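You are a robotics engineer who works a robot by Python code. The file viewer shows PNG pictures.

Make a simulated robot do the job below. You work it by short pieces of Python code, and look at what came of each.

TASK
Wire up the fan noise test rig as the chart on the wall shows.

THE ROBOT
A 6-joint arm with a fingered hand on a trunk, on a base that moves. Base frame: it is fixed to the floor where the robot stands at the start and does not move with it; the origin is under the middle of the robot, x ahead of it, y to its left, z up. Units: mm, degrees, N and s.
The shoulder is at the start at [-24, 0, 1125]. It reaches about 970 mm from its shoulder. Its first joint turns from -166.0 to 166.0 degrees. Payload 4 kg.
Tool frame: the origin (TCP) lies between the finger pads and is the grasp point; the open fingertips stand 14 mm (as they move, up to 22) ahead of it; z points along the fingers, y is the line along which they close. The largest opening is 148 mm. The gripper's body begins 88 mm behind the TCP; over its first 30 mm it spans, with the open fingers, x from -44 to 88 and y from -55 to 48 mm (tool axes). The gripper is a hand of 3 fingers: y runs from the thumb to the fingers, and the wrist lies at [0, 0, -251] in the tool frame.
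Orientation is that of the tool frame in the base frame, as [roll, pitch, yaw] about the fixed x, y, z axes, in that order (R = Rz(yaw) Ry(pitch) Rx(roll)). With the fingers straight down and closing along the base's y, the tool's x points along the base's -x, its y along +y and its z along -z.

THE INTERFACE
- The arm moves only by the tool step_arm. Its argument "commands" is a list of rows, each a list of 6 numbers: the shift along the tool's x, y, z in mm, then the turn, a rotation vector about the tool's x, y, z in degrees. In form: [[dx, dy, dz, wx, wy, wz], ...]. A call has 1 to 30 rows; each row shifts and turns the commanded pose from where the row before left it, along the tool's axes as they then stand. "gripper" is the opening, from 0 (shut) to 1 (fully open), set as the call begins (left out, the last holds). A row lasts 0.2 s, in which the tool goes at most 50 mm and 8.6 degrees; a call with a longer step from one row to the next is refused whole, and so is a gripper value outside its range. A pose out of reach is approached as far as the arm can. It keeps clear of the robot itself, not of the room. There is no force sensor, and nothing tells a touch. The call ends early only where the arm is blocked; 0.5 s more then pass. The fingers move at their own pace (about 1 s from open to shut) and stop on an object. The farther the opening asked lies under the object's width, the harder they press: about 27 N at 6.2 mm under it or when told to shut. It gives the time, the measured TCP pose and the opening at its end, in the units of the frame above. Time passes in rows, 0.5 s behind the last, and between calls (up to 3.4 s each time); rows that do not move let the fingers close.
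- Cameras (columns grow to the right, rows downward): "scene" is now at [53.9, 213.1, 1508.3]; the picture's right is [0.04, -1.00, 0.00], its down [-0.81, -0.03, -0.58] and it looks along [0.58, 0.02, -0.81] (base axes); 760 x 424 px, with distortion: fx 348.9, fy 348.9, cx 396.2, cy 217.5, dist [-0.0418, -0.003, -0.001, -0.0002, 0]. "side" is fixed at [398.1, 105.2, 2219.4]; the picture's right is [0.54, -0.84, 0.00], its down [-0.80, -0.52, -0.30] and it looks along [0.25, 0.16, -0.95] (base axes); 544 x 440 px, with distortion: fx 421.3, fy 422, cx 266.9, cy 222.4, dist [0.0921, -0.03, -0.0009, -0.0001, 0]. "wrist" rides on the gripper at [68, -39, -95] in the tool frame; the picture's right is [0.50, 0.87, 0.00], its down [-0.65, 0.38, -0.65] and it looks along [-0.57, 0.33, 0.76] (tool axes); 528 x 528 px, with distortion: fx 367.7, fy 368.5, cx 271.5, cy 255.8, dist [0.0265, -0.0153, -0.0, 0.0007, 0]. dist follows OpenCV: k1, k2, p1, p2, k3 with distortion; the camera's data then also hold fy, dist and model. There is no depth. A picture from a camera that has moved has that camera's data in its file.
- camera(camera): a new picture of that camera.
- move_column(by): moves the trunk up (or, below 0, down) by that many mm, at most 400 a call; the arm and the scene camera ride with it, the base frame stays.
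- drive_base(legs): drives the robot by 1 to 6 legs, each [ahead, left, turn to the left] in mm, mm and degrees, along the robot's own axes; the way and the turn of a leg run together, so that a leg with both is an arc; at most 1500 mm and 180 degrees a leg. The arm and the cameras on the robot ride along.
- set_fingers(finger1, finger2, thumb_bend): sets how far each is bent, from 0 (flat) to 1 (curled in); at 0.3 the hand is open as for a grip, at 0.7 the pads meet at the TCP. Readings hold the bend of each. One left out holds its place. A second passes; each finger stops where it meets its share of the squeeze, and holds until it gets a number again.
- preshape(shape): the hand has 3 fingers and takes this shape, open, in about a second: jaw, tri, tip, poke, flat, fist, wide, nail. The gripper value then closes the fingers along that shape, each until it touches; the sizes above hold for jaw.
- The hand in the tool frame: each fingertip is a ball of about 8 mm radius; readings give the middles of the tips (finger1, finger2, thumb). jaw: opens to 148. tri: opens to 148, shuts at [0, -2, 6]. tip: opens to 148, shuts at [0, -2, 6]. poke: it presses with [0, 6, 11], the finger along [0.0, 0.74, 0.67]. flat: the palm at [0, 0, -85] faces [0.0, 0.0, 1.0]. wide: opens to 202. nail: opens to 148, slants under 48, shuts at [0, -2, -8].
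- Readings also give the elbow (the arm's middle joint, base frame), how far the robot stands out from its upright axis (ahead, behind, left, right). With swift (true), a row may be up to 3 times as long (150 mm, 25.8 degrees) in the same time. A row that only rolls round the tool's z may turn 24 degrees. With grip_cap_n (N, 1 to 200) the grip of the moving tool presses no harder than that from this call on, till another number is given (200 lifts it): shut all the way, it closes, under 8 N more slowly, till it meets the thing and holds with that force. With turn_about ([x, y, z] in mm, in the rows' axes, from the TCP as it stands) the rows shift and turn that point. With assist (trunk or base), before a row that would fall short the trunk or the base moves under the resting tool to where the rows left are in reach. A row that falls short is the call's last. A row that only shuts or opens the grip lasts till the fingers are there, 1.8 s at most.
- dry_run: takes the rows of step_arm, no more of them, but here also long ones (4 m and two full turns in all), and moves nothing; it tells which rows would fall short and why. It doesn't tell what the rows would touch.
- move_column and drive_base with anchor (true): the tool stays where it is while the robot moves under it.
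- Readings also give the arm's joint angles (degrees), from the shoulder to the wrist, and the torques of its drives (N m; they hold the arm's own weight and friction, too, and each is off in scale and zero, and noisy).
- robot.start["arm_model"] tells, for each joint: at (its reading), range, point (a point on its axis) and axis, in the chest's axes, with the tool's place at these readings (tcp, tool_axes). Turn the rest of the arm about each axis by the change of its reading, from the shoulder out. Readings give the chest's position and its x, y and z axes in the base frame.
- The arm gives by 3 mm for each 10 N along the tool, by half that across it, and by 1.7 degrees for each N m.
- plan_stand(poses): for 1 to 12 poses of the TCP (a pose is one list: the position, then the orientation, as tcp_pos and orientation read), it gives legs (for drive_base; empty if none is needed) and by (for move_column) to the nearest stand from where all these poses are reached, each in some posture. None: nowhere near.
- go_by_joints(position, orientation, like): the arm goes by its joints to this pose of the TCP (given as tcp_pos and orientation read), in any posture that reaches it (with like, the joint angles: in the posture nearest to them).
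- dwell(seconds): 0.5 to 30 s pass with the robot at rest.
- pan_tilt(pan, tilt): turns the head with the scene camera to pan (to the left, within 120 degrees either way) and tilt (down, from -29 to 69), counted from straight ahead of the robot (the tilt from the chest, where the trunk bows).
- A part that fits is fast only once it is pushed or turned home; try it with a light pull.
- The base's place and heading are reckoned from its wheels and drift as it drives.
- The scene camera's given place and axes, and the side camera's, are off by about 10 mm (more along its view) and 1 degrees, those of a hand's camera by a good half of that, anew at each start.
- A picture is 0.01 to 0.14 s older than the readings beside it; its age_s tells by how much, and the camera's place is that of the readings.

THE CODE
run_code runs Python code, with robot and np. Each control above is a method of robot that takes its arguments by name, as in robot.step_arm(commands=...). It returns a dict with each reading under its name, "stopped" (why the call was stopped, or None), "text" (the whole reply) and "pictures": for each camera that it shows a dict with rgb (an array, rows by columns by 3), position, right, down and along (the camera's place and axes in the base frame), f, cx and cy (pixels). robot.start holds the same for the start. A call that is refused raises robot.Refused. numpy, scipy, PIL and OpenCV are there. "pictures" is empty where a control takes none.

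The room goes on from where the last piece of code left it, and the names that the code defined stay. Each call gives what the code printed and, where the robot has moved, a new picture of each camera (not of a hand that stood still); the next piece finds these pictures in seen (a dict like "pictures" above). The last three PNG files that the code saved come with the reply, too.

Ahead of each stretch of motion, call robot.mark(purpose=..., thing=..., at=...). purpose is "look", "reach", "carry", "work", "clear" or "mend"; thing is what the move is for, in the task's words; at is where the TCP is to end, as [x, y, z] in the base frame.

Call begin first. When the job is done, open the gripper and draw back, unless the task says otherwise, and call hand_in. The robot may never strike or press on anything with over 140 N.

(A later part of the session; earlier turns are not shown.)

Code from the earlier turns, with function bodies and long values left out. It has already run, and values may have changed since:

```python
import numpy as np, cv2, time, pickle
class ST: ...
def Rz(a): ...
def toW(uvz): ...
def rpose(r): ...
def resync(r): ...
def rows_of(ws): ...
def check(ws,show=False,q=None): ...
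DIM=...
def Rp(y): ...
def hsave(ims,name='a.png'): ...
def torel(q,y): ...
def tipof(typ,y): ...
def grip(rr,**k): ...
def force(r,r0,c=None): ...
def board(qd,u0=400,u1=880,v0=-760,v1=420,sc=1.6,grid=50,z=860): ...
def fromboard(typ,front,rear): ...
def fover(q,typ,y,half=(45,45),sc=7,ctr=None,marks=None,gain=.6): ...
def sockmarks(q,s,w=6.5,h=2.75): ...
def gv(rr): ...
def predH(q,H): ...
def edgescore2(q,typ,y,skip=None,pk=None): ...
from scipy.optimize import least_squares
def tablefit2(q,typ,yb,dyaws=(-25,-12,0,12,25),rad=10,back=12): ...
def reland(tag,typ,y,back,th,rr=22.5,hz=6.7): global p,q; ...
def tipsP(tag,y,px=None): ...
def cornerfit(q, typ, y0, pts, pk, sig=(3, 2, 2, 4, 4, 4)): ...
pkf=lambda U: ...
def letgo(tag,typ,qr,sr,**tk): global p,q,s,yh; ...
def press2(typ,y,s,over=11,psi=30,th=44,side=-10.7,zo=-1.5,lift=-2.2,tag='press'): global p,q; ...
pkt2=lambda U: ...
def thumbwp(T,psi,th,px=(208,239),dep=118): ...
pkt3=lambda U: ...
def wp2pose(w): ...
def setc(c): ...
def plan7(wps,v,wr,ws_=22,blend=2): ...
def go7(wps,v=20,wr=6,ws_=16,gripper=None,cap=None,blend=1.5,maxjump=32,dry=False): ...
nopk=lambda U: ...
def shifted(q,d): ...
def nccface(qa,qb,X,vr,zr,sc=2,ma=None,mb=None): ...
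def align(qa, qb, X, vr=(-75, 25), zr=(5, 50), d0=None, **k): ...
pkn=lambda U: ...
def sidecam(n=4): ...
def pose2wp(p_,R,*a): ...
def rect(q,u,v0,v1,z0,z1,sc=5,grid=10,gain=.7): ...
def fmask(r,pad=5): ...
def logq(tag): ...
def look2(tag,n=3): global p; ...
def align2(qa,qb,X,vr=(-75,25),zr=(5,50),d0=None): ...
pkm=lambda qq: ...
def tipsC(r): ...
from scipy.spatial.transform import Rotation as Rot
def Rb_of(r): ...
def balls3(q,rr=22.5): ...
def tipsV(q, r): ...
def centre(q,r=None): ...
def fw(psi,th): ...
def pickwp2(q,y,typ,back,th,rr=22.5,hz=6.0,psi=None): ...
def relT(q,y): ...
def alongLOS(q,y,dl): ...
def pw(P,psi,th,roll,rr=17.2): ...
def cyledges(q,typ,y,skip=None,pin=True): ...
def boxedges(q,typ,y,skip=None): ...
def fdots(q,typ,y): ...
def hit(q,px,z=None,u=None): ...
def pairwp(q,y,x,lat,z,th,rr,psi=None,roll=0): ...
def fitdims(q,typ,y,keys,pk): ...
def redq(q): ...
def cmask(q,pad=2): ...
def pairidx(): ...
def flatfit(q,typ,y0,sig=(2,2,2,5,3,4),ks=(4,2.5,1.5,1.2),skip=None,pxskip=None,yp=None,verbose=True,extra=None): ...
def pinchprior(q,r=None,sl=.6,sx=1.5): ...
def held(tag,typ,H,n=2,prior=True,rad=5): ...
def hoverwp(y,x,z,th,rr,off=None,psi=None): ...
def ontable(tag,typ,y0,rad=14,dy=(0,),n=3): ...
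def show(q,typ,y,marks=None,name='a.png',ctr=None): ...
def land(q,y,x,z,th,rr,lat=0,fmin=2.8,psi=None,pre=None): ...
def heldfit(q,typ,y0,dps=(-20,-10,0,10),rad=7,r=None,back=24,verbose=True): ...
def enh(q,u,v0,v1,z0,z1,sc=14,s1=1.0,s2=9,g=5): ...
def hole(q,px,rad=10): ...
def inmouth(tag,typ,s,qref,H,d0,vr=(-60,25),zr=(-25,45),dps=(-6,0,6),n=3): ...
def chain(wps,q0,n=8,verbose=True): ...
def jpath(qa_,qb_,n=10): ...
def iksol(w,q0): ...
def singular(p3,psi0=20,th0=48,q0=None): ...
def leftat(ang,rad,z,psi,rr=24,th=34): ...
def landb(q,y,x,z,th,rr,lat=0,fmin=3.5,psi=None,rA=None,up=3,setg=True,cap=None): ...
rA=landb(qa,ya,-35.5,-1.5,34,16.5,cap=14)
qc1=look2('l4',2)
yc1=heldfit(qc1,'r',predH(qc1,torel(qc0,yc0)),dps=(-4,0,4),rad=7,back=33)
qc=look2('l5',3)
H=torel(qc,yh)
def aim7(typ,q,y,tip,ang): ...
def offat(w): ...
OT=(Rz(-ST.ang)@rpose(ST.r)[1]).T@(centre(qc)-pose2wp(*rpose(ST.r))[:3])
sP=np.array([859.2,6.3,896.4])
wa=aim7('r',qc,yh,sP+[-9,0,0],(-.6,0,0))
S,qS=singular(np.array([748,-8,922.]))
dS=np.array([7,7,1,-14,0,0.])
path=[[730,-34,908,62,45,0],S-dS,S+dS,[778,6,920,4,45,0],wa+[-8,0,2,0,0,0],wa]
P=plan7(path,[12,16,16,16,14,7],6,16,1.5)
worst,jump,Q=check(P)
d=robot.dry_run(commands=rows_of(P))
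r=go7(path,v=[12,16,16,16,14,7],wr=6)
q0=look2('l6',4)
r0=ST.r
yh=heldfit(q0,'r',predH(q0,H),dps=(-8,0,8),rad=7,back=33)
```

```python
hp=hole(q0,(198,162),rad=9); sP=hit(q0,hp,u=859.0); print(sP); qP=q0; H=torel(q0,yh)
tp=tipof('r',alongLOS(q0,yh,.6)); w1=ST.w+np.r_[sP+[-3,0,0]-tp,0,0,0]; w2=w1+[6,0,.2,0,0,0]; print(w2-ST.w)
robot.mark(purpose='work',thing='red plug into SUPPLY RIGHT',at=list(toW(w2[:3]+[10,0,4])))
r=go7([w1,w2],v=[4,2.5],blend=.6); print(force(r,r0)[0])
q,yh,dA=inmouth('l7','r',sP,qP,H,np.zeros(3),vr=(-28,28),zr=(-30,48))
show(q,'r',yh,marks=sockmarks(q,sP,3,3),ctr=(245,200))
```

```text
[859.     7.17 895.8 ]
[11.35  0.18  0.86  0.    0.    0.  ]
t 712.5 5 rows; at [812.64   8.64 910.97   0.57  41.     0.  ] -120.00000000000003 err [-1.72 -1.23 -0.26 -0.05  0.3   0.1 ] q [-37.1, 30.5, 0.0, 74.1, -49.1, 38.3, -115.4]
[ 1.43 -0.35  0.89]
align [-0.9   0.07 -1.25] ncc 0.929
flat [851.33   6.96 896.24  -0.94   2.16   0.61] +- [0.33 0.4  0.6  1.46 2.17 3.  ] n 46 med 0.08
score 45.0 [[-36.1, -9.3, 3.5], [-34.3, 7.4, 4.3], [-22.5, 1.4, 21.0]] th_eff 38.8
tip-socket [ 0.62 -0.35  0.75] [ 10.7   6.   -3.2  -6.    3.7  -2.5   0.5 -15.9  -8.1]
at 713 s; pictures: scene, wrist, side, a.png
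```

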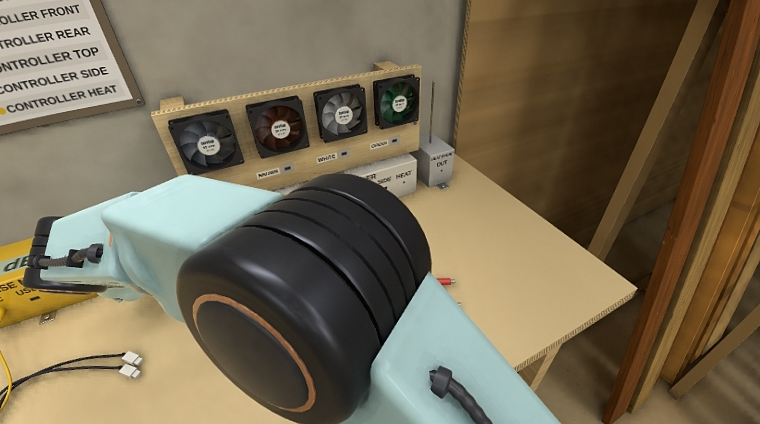

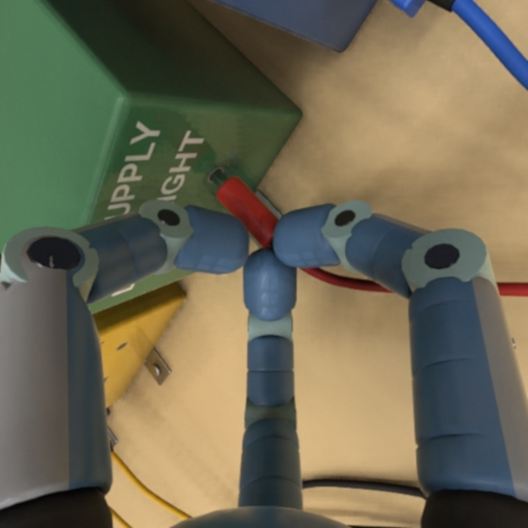

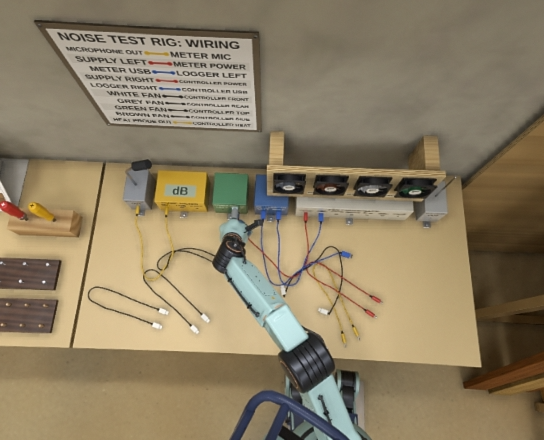

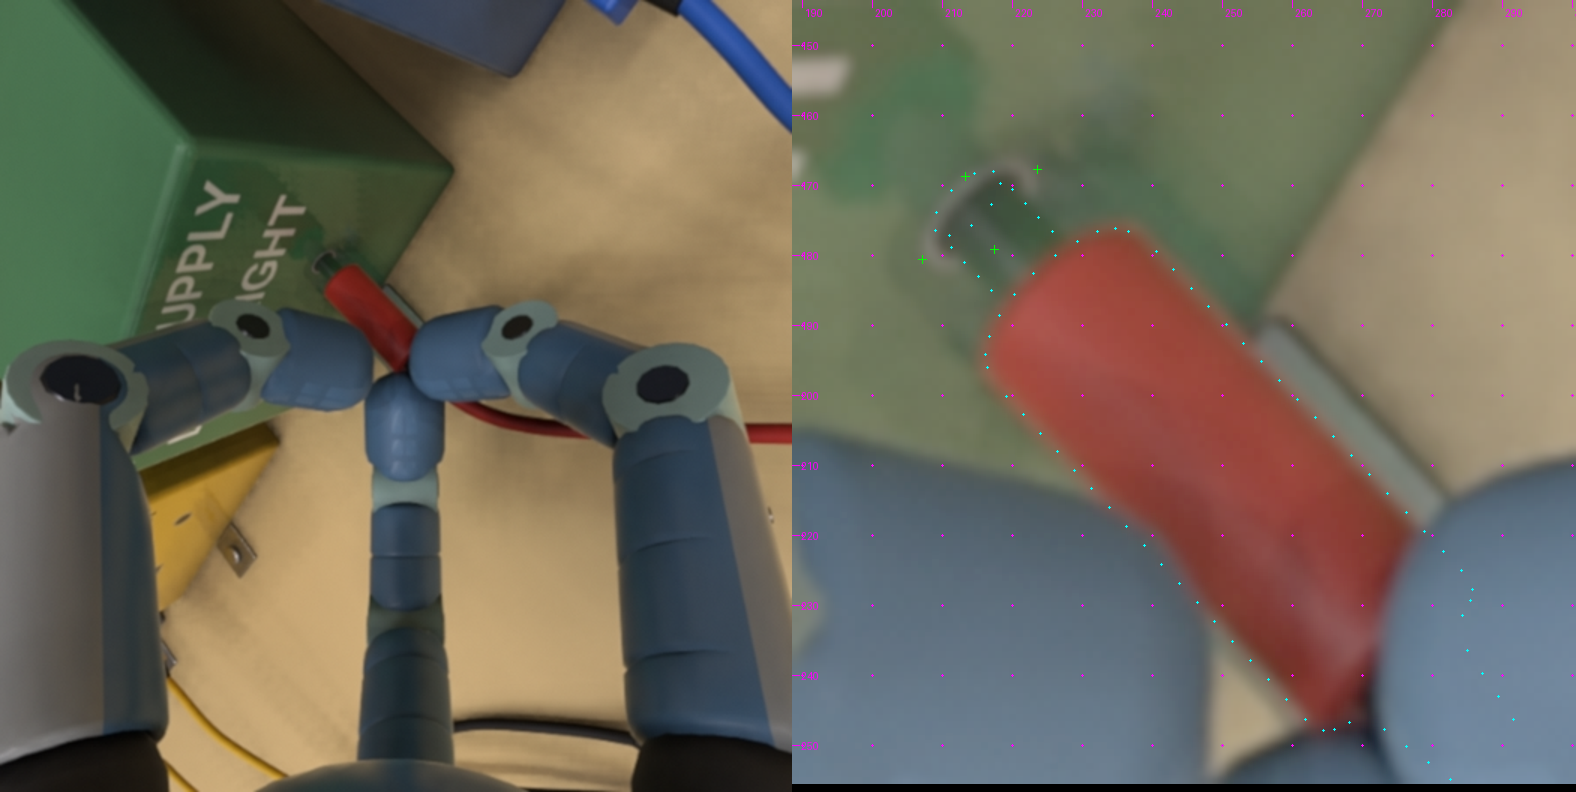

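```python
H=torel(q,yh)
r=go7([ST.w+[8,0,2.8,0,0,0]],v=2.5); print(force(r,r0)[0])
q,yh,dA=inmouth('l8','r',sP,qP,H,dA,vr=(-28,28),zr=(-30,48))
show(q,'r',yh,marks=sockmarks(q,sP,3,3),ctr=(250,205))
```

```text
t 714.6 5 rows; at [820.64   8.64 913.77   0.57  41.     0.  ] -120.00000000000003 err [-4.06  1.    0.07 -0.05  0.    0.1 ] q [-36.8, 31.3, 0.0, 71.8, -47.1, 39.1, -117.9]
[8.31 0.07 1.08]
align [-1.16  0.95 -0.37] ncc 0.894
flat [857.03   6.36 897.18  -0.51   2.44   0.61] +- [0.43 0.68 1.06 1.53 2.45 3.  ] n 37 med 0.04
score 33.9 [[-36.2, -8.3, 4.3], [-35.3, 8.5, 2.7], [-22.0, 2.5, 23.9]] th_eff 38.6
tip-socket [ 6.33 -0.89  1.73] [ 10.9   7.7  -1.7  -5.9   7.6   0.2   0.5 -15.9  -8.1]
at 715 s; pictures: scene, wrist, side, a.png
```

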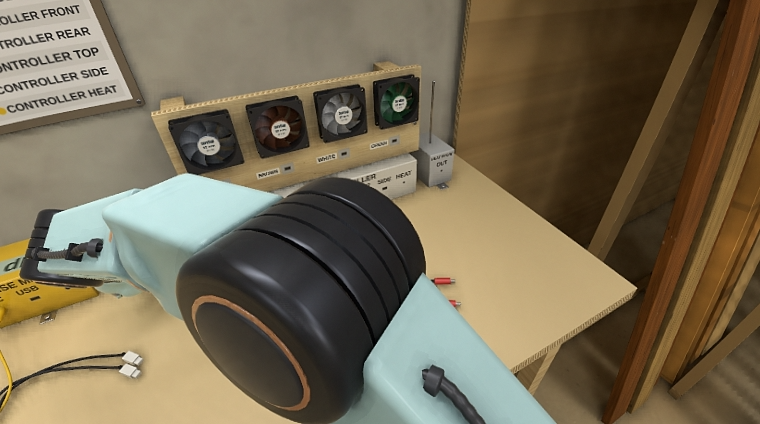

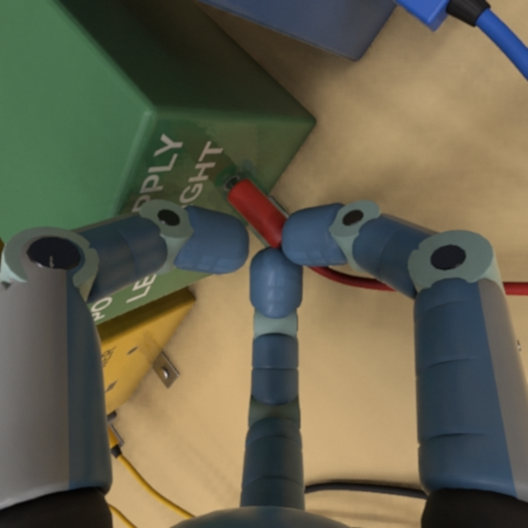

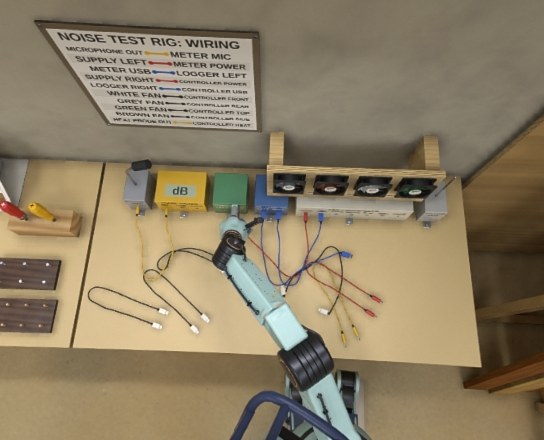

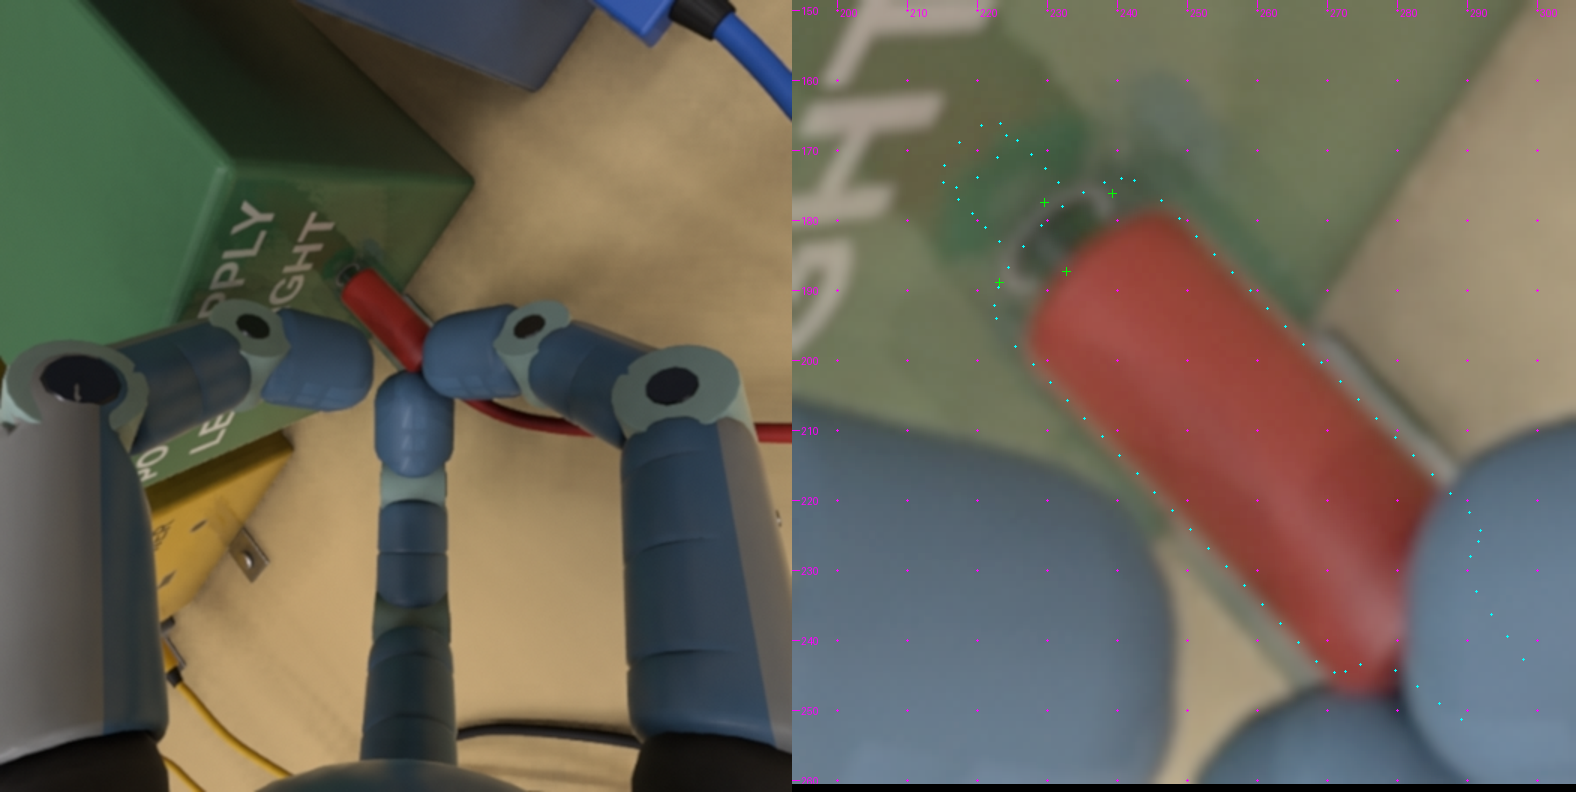

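```python
yh=heldfit(q,'r',yh-[2.4,0,0,0,0,0],dps=(0,),rad=2,back=33); H=torel(q,yh); print(tipof('r',yh)-sP)
r=go7([ST.w+[5.5,0,2.4,0,0,0]],v=2.2); print(force(r,r0)[0])
def inmouth(tag,typ,s,qref,H,d0,vr=(-60,25),zr=(-25,45),dps=(-6,0,6),n=3,back=33,dxs=(0,-2.5)):
    q1=look2(tag,n); d=align2(qref,q1,s,vr=vr,zr=zr,d0=d0); q=shifted(q1,d); qq=redq(q) if typ=='r' else q; pk=cmask(q) if typ!='b' else pkm(q); best=None
    for dx in dxs:
        y=heldfit(q,typ,predH(q,H)+[dx,0,0,0,0,0],dps=dps,rad=4,back=back,verbose=False); sc=edgescore2(qq,typ,y,None,pk)
        if best is None or sc>best[0]: best=(sc,y)
    y=best[1]; print('plug',y[3:],'tip-socket',tipof(typ,y)-s,'score %.1f'%best[0],np.round((tipsV(q,ST.r)-y[:3])@Rp(y),1).tolist(),np.array(ST.r['fingertips']).ravel()); return q,y,d
q,yh,dA=inmouth('l9','r',sP,qP,H,dA,vr=(-28,28),zr=(-30,48))
show(q,'r',yh,marks=sockmarks(q,sP,3,3),ctr=(250,205))
```

```text
flat [854.45   6.65 896.58  -0.08   1.42   0.61] +- [0.42 0.59 0.91 1.29 2.01 3.  ] n 46 med 0.07
score 44.6 [[-33.8, -8.3, 4.2], [-32.7, 8.5, 2.6], [-19.8, 2.4, 24.1]] th_eff 39.6
[ 3.74 -0.53  0.98]
t 715.7 4 rows; at [826.14   8.64 916.17   0.57  41.     0.  ] -120.00000000000003 err [-4.91  0.8  -0.03 -0.05  0.    0.1 ] q [-36.5, 31.9, 0.0, 70.3, -46.1, 39.6, -119.2]
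[9.11 0.13 0.92]
align [-0.7   0.48 -1.17] ncc 0.811
plug [-0.51 -0.06  0.56] tip-socket [ 8.34 -0.4   0.71] score 43.0 [[-32.9, -8.4, 4.4], [-30.9, 8.6, 3.2], [-19.5, 2.4, 24.7]] [ 10.9   7.7  -1.7  -6.1   6.7   0.7   0.5 -15.9  -8.1]
at 716 s; pictures: scene, wrist, side, a.png
```

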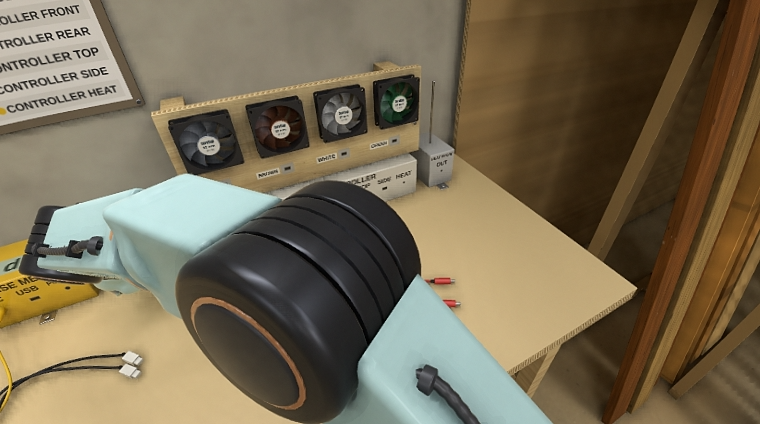

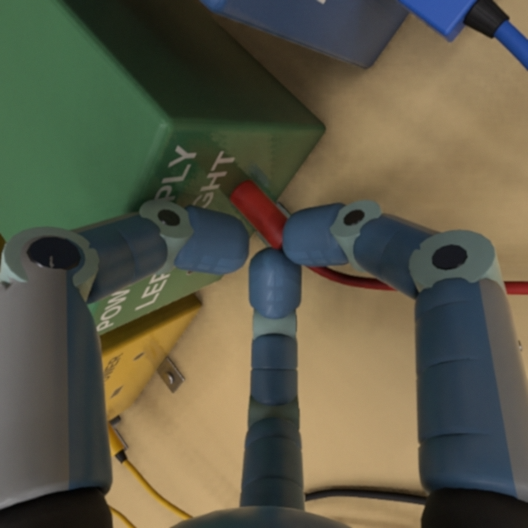

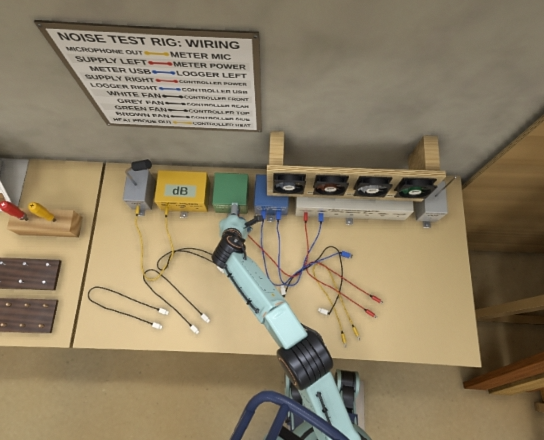

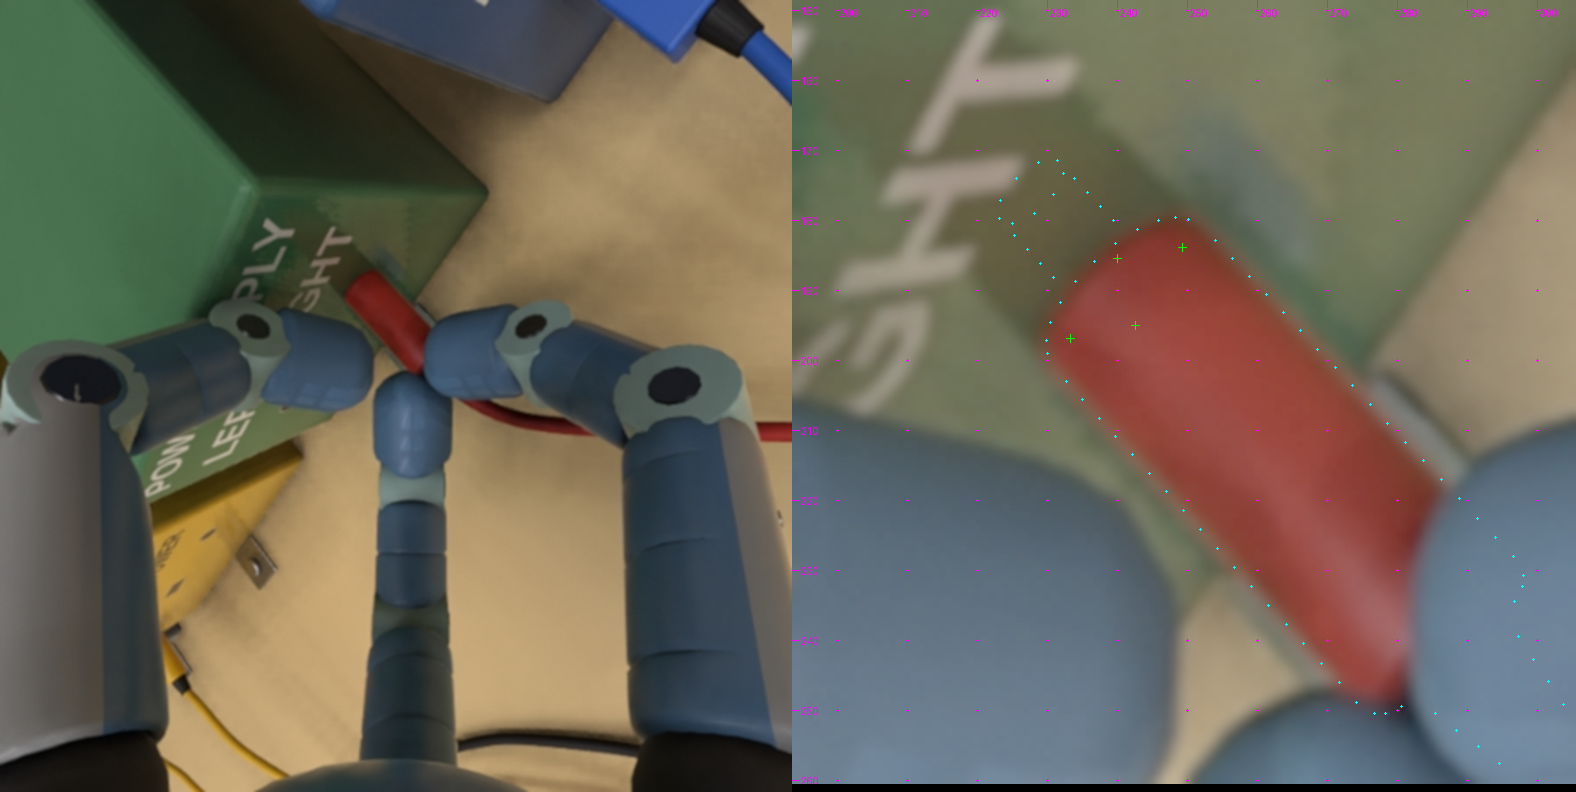

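```python
robot.mark(purpose='clear',thing='red plug in SUPPLY RIGHT',at=list(toW(ST.w[:3]+[-20,0,15])))
r=go7([ST.w+[-6,0,-1.5,0,0,0]],v=5); print(force(r,r0)[0])
r=grip(16.5)
sSR=sP.copy(); qSR=qP
qd=sidecam(8); board(qd,420,880,-520,-40,sc=3.4,grid=20).save('b.png')
for nm,w_ in (('s_l',[826,58,916,0,41,0]),('m_pow',[828,144,916,0,41,0]),('m_usb',[826,194,910,0,47,0]),('m_usb60',[842,194,912,0,62,0])):
    o=iksol(w_,ST.q); print(nm,np.round(o[0]),round(o[1],1))
```

```text
t 716.7 3 rows; at [820.14   8.64 914.67   0.57  41.     0.  ] -120.00000000000003 err [-0.67 -0.37 -0.25 -0.15  0.2   0.1 ] q [-36.6, 31.5, 0.0, 71.5, -47.2, 39.0, -117.9]
[-0.28 -1.41  1.39]
t 717.4 [ -7.59  13.85  -1.8   11.69   0.64   0.3   -9.54 -17.12  -7.4 ]
s_l [ -40.   38.    0.   59.  -45.   46. -120.] 0.0
m_pow [ -46.   55.    0.   28.  -41.   60. -127.] 0.0
m_usb [ -50.   66.    0.   12.  -46.   62. -125.] 5.5
m_usb60 [ -50.   59.    0.   34.  -72.   50. -100.] 0.0
at 718 s; pictures: scene, wrist, side, b.png
```

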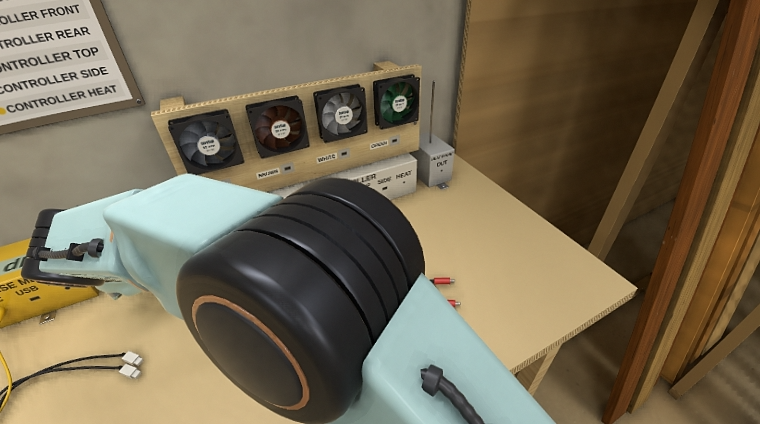

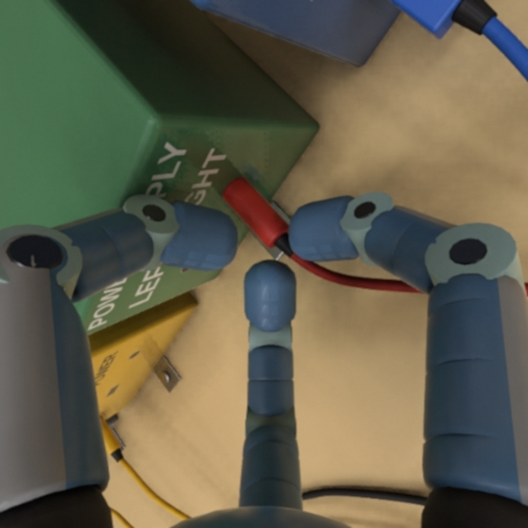

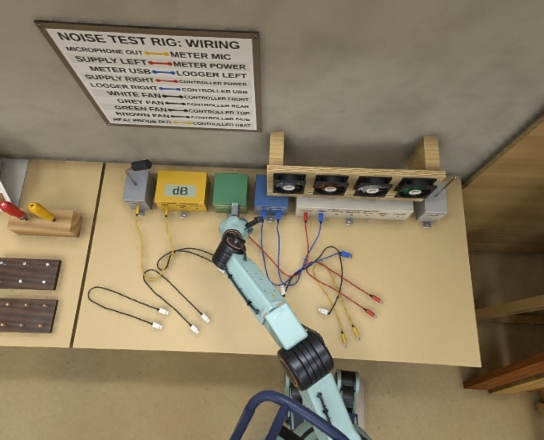

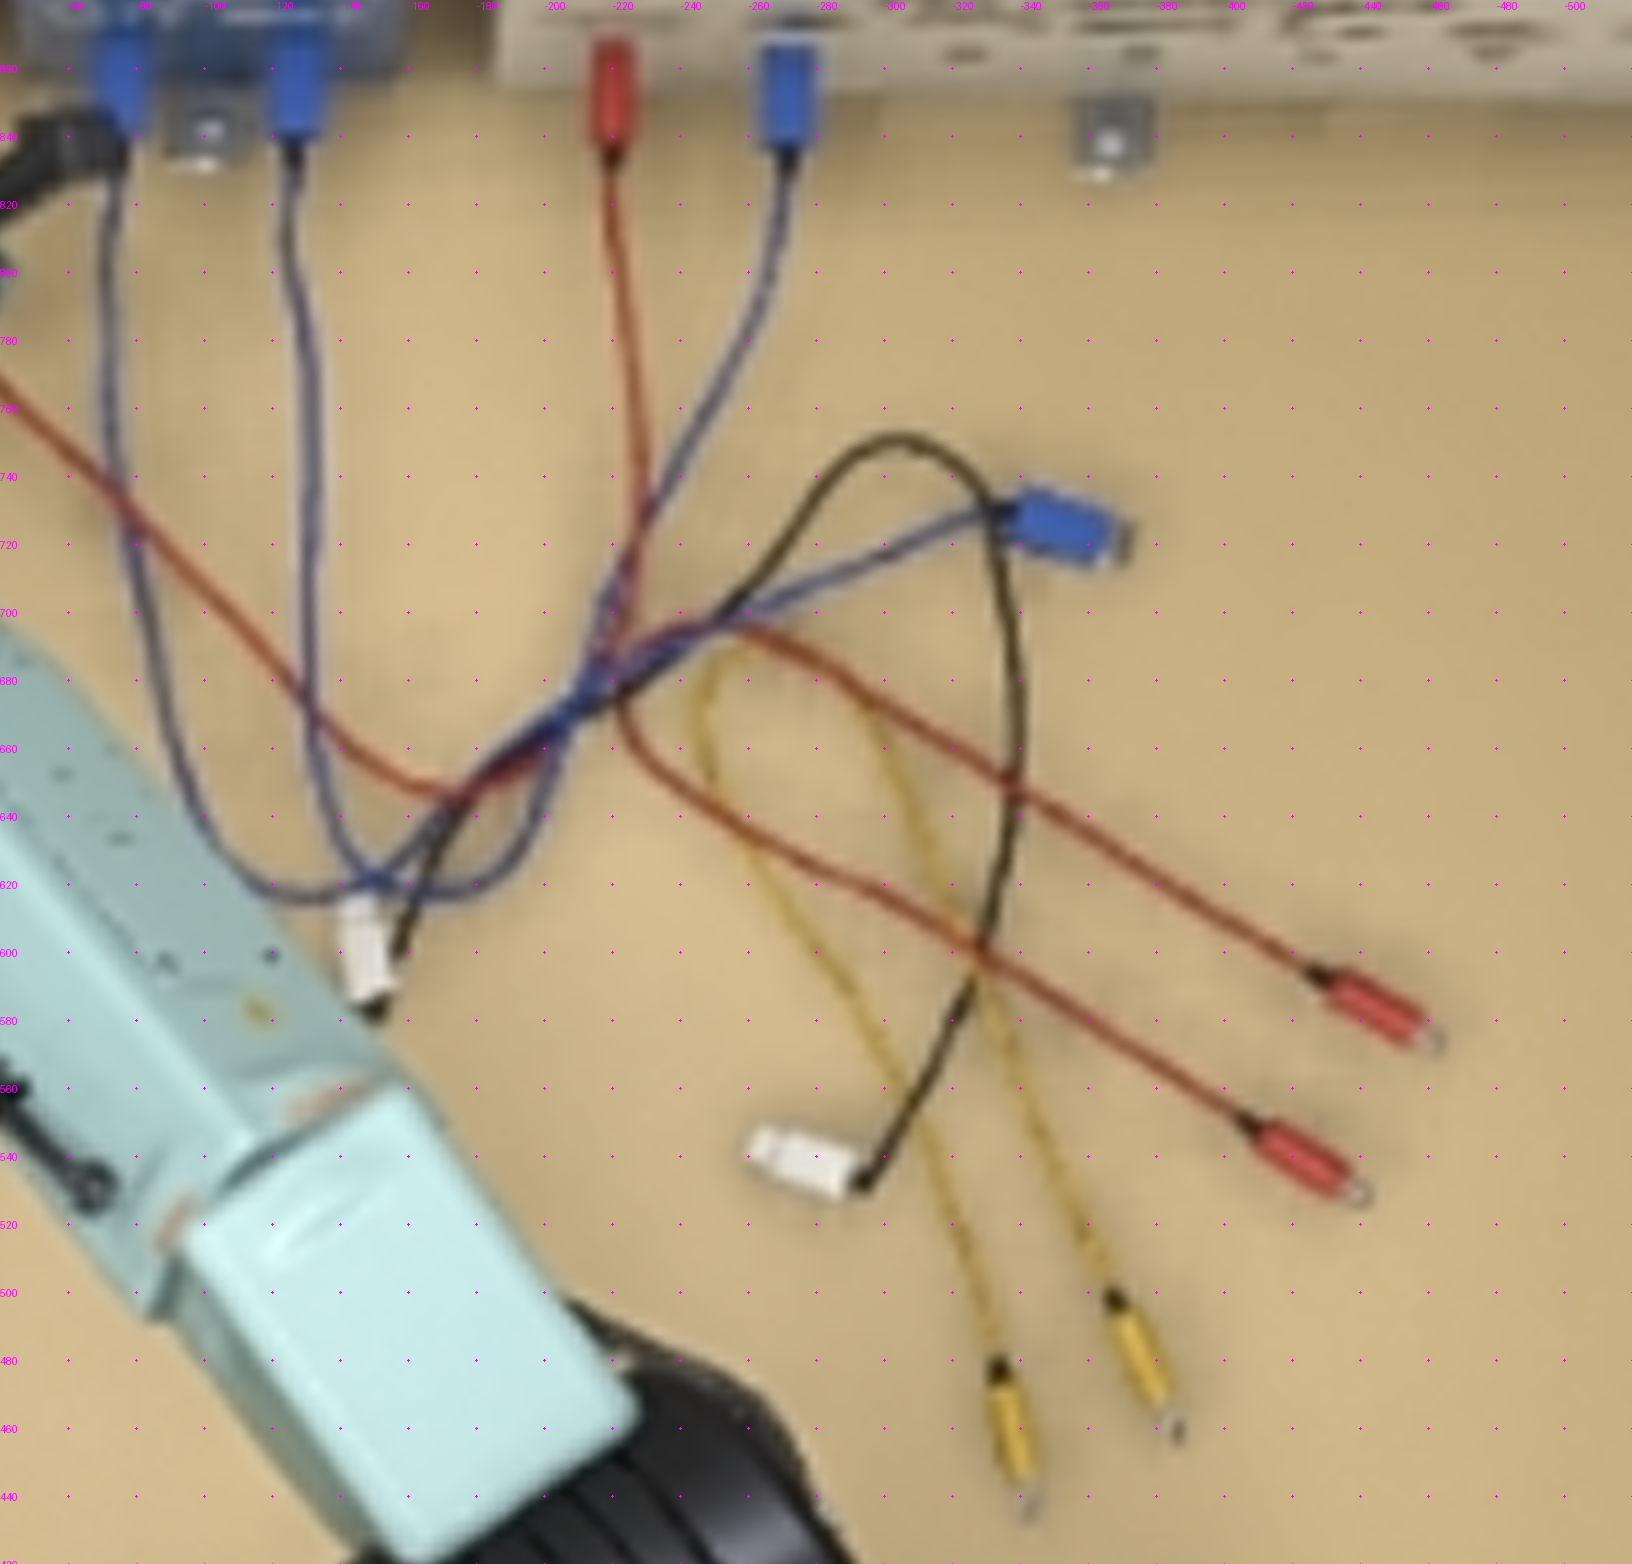

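```python
yU=fromboard('r',(577,-457),(589,-431)); yU[:3]+=[-1,-1,-1.5]; print(yU)
robot.mark(purpose='reach',thing='second red cable plug',at=list(toW(np.array([590,-430,885.]))))
r=go7([ST.w+[-14,0,7,0,0,0],ST.w+[-40,-15,30,-4,-2,0],[695,-195,950,-62,36,0]],v=[10,20,34],wr=7)
qp=look2('m0',4)
board(qp,600,760,-310,-120,sc=8,grid=20,z=864).save('b.png')
```

```text
[ 576.01 -457.98  861.95 -114.78    0.      0.  ]
t 720.6 13 rows; at [ 695. -195.  950.  -62.   36.    0.] -120.00000000000003 err [-1.86 -2.53 -1.81 -0.08 -0.2   0.3 ] q [-32.2, 17.7, 0.0, 86.2, -45.0, 73.1, -71.0]
at 721 s; pictures: scene, wrist, side, b.png
```

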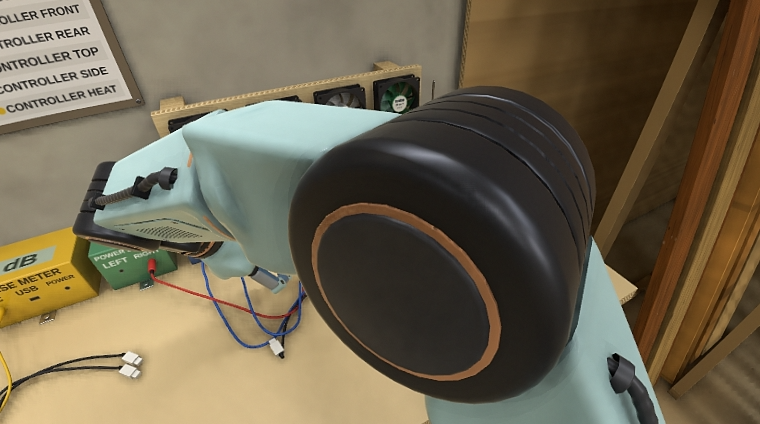

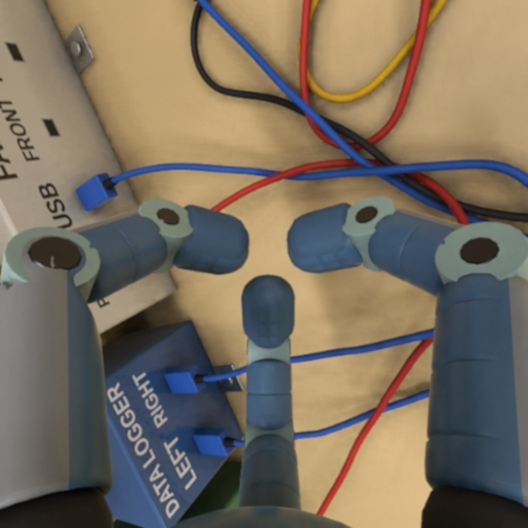

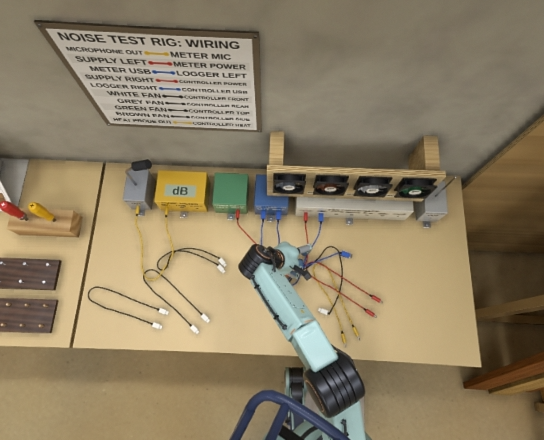

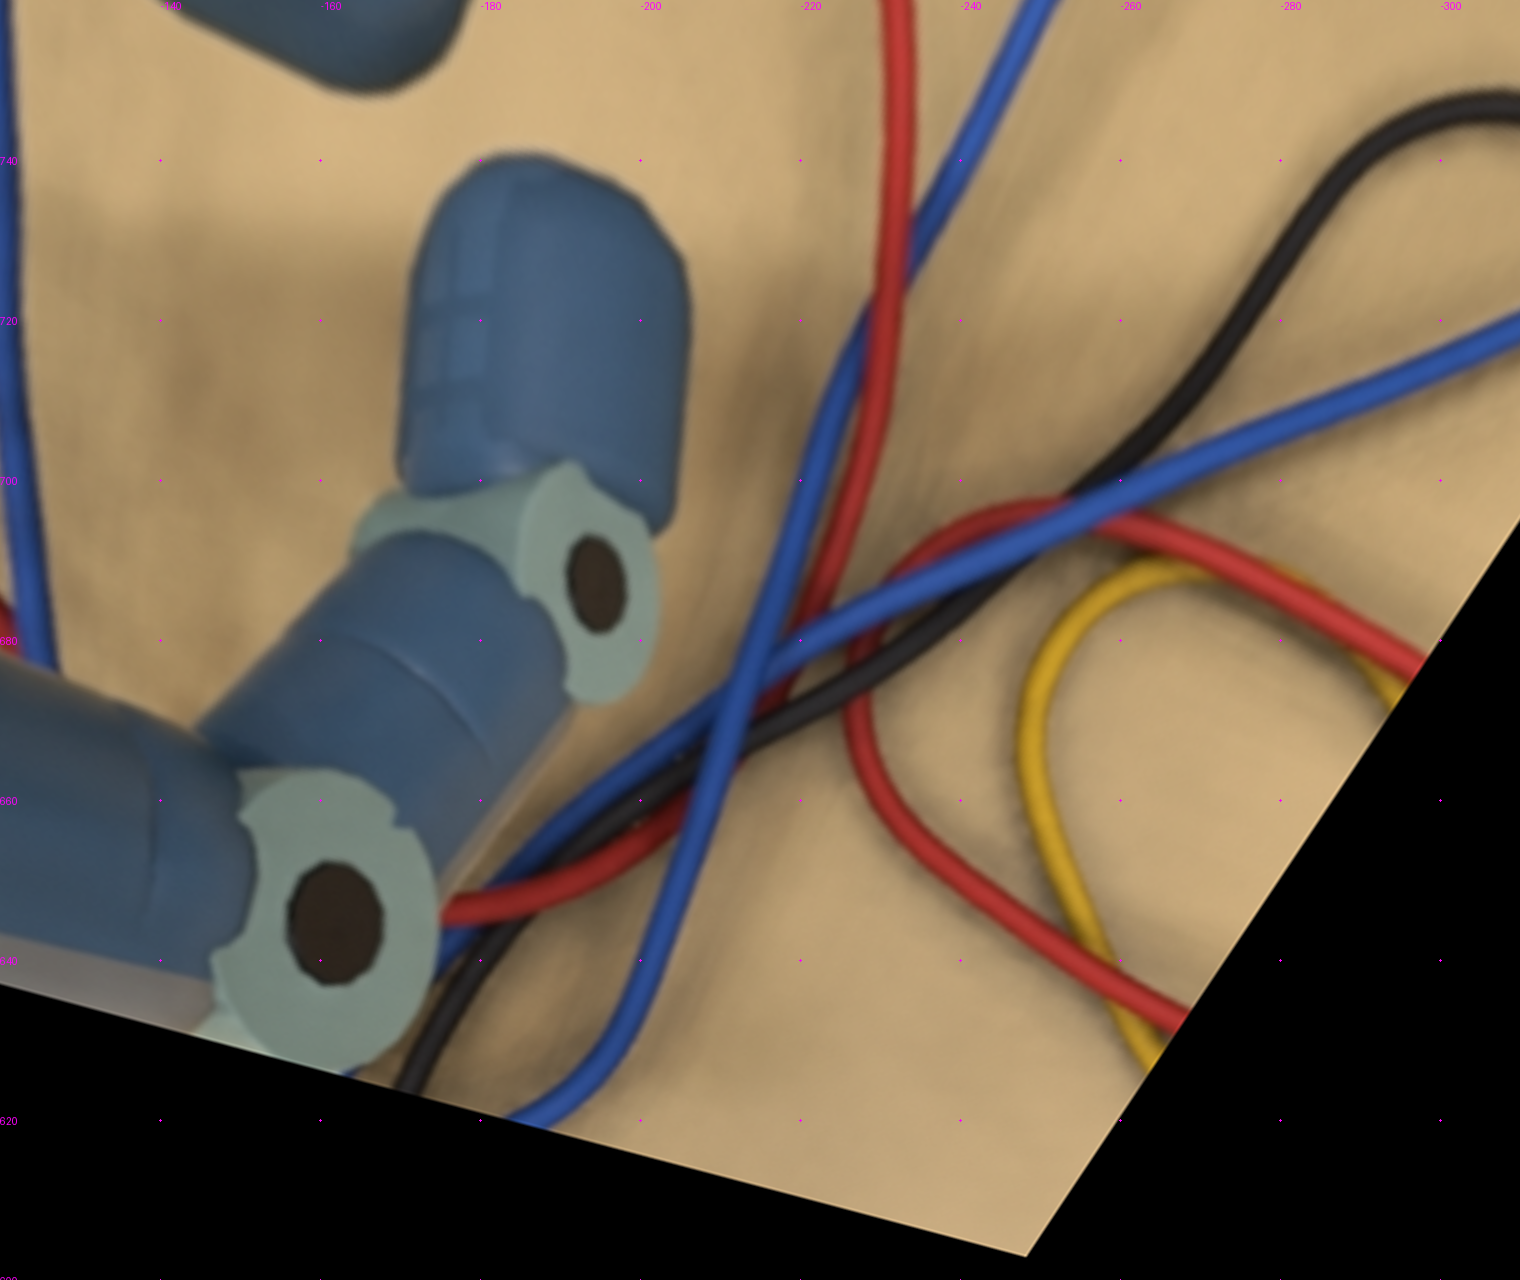

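```python
robot.mark(purpose='reach',thing='blue cable, far plug',at=list(toW(np.array([728,-345,885.]))))
r=robot.drive_base(legs=[[4,140,0]]); resync(r); print(r['text'][:600]); print(ST.w,ST.spin)
qd=sidecam(6); board(qd,560,880,-480,0,sc=3.4,grid=20).save('b.png')
```

```text
time: 722.7
tcp_pos: [638.2, 306.1, 941.0]
orientation: [-144.2, 0.2, -121.3]
width: 17.4
shape: nail
bend: [0.71, 0.71, 0.59]
fingertips: [[14.2, 7.4, -8.4], [-14.8, 8.5, -7.9], [-0.1, -16.2, -8.1]]
joint angles: [-32.2, 17.8, 0.0, 86.2, -45.0, 73.1, -71.1]
joint torques: [-1.35, -17.93, 0.93, -7.19, -0.46, 0.07, -0.06]
elbow: [361.8, 86.6, 1251.6]
trunk travel left (down, up): [-96.0, 221.0]
robot x, y, heading: [261.4, -61.7, 29.3]
stands out: [552.0, 317.0, 362.0, 260.0]
chest position: [201.3, -95.0, 950.8]
chest axes: [[0.8512, 0.4776, -0.2177], [-0.4894, 0.8721, -0.0002], [0.1898, 0.106
[702.74 -59.49 947.49 -62.08  35.8    0.2 ] -120.00000000000003
at 723 s; pictures: scene, wrist, side, b.png
```

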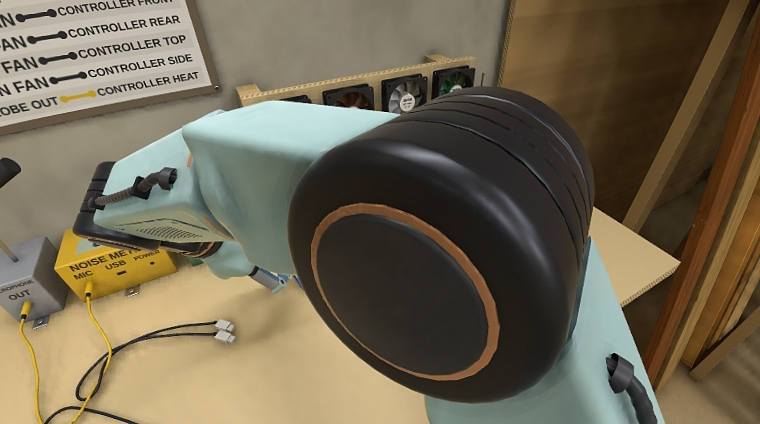

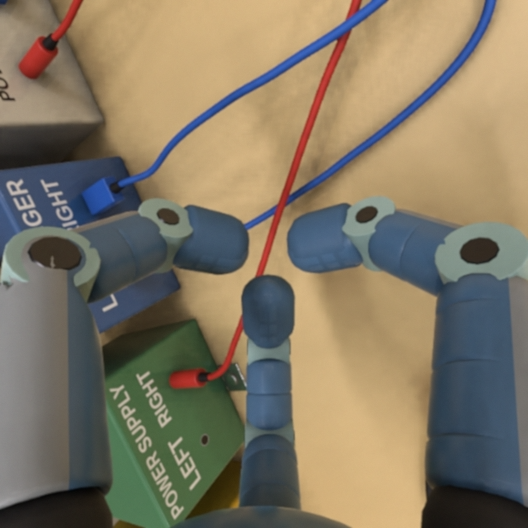

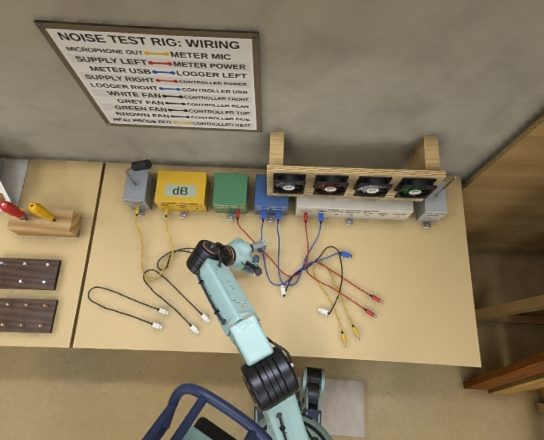

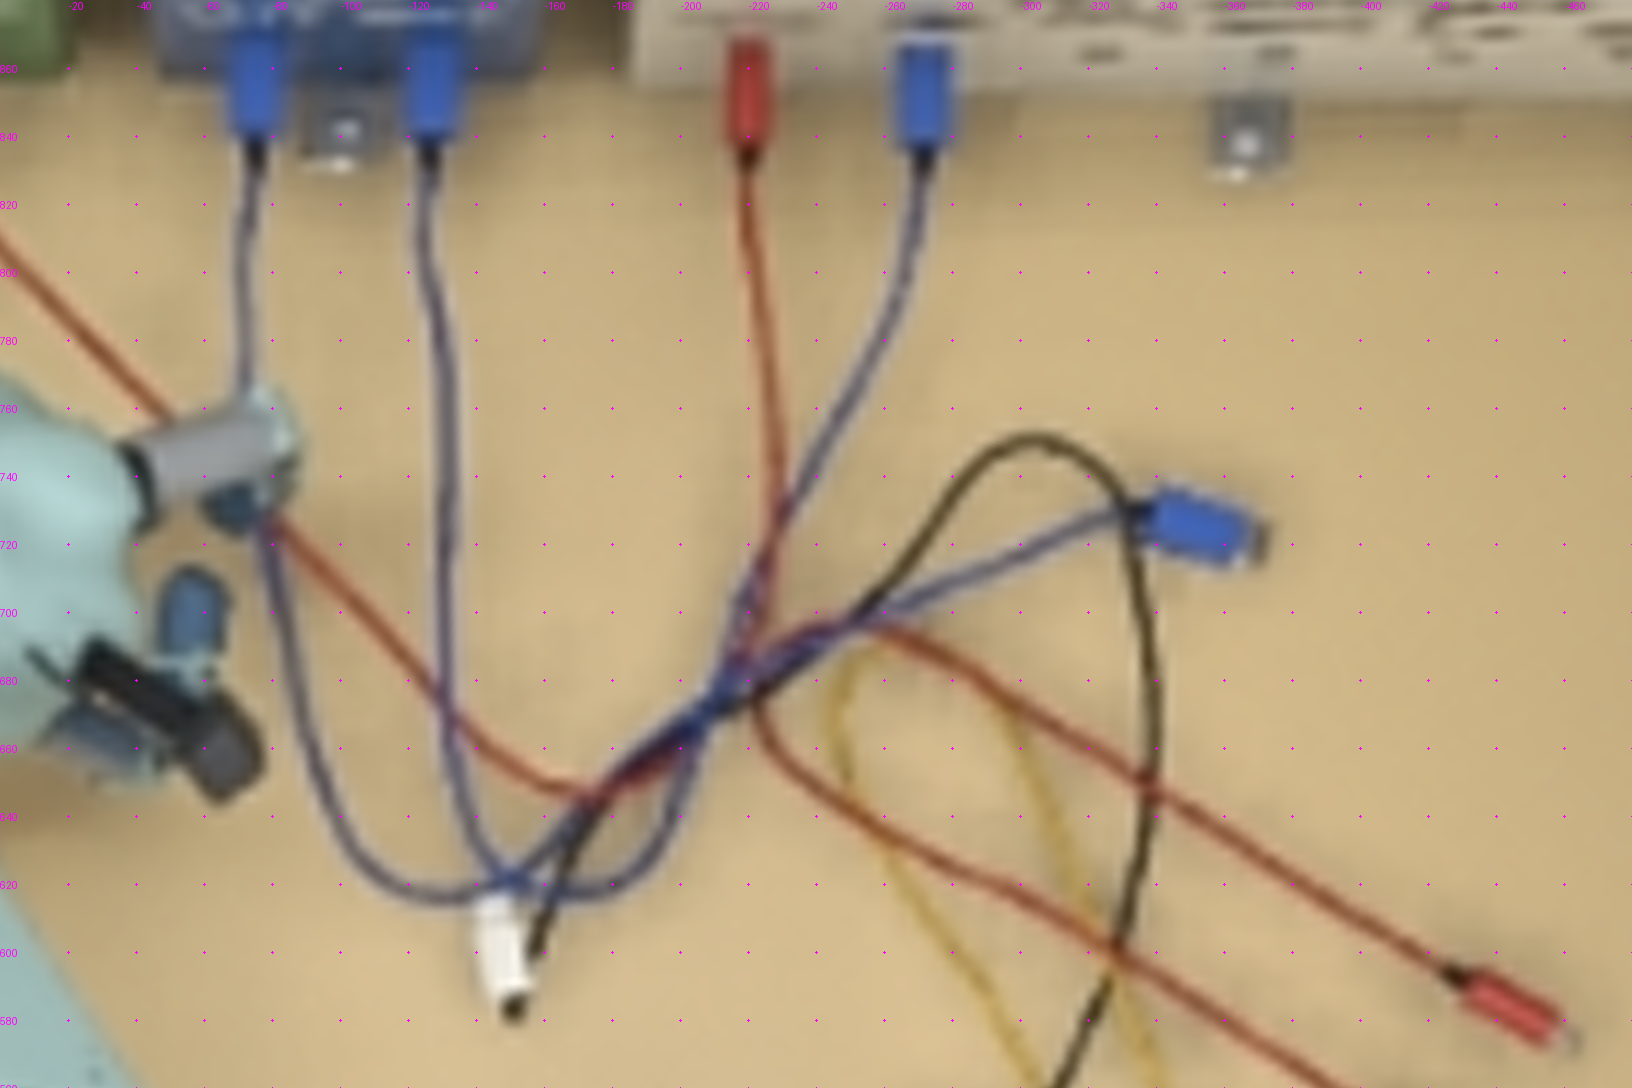

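```python
def hoverwp(y,x,z,th,rr,psi=None,lat=0):
    psi=y[3] if psi is None else psi
    P=y[:3]+Rz(y[3])@[x,lat,0]+[0,0,z]; w=np.r_[P+rr/2*fw(psi,th),psi,th,0]; w[:3]-=offat(w); return w
y0=fromboard('b',(722,-365),(729,-339)); y0[:3]+=[-1,-1,0]; print(y0)
ST.thing='blue cable, far plug'
wh=hoverwp(y0,-26,15,35,22.5); print(wh)
robot.mark(purpose='reach',thing=ST.thing,at=list(toW(wh[:3])))
r=go7([[722,-270,940,-95,35,0],wh+[2,10,18,0,0,0],wh],v=[38,22,9],wr=7,gripper=gv(22.5))
qa,ya=ontable('m1','b',y0,dy=(-8,0,8)); r0=ST.r; show(qa,'b',ya)
```

```text
[ 720.85 -366.57  862.05 -105.07    0.      0.  ]
[ 726.71 -345.44  888.97 -105.07   35.      0.  ]
t 725.6 13 rows; at [ 726.71 -345.44  888.97 -105.07   35.      0.  ] -120.00000000000003 err [-0.78  0.78  0.91  0.19 -0.3   0.  ] q [1.0, 29.4, 0.0, 72.4, -34.7, 76.9, -66.0]
flat [ 720.57 -367.83  861.77 -106.9    -0.13   -0.15] +- [0.25 0.17 0.43 0.48 0.46 0.96] n 50 med 0.13
tips in plug frame [[-27.9, -18.4, 16.2], [-29.1, 19.7, 15.6], [-1.6, 1.5, 35.1]]
at 726 s; pictures: scene, wrist, side, a.png
```

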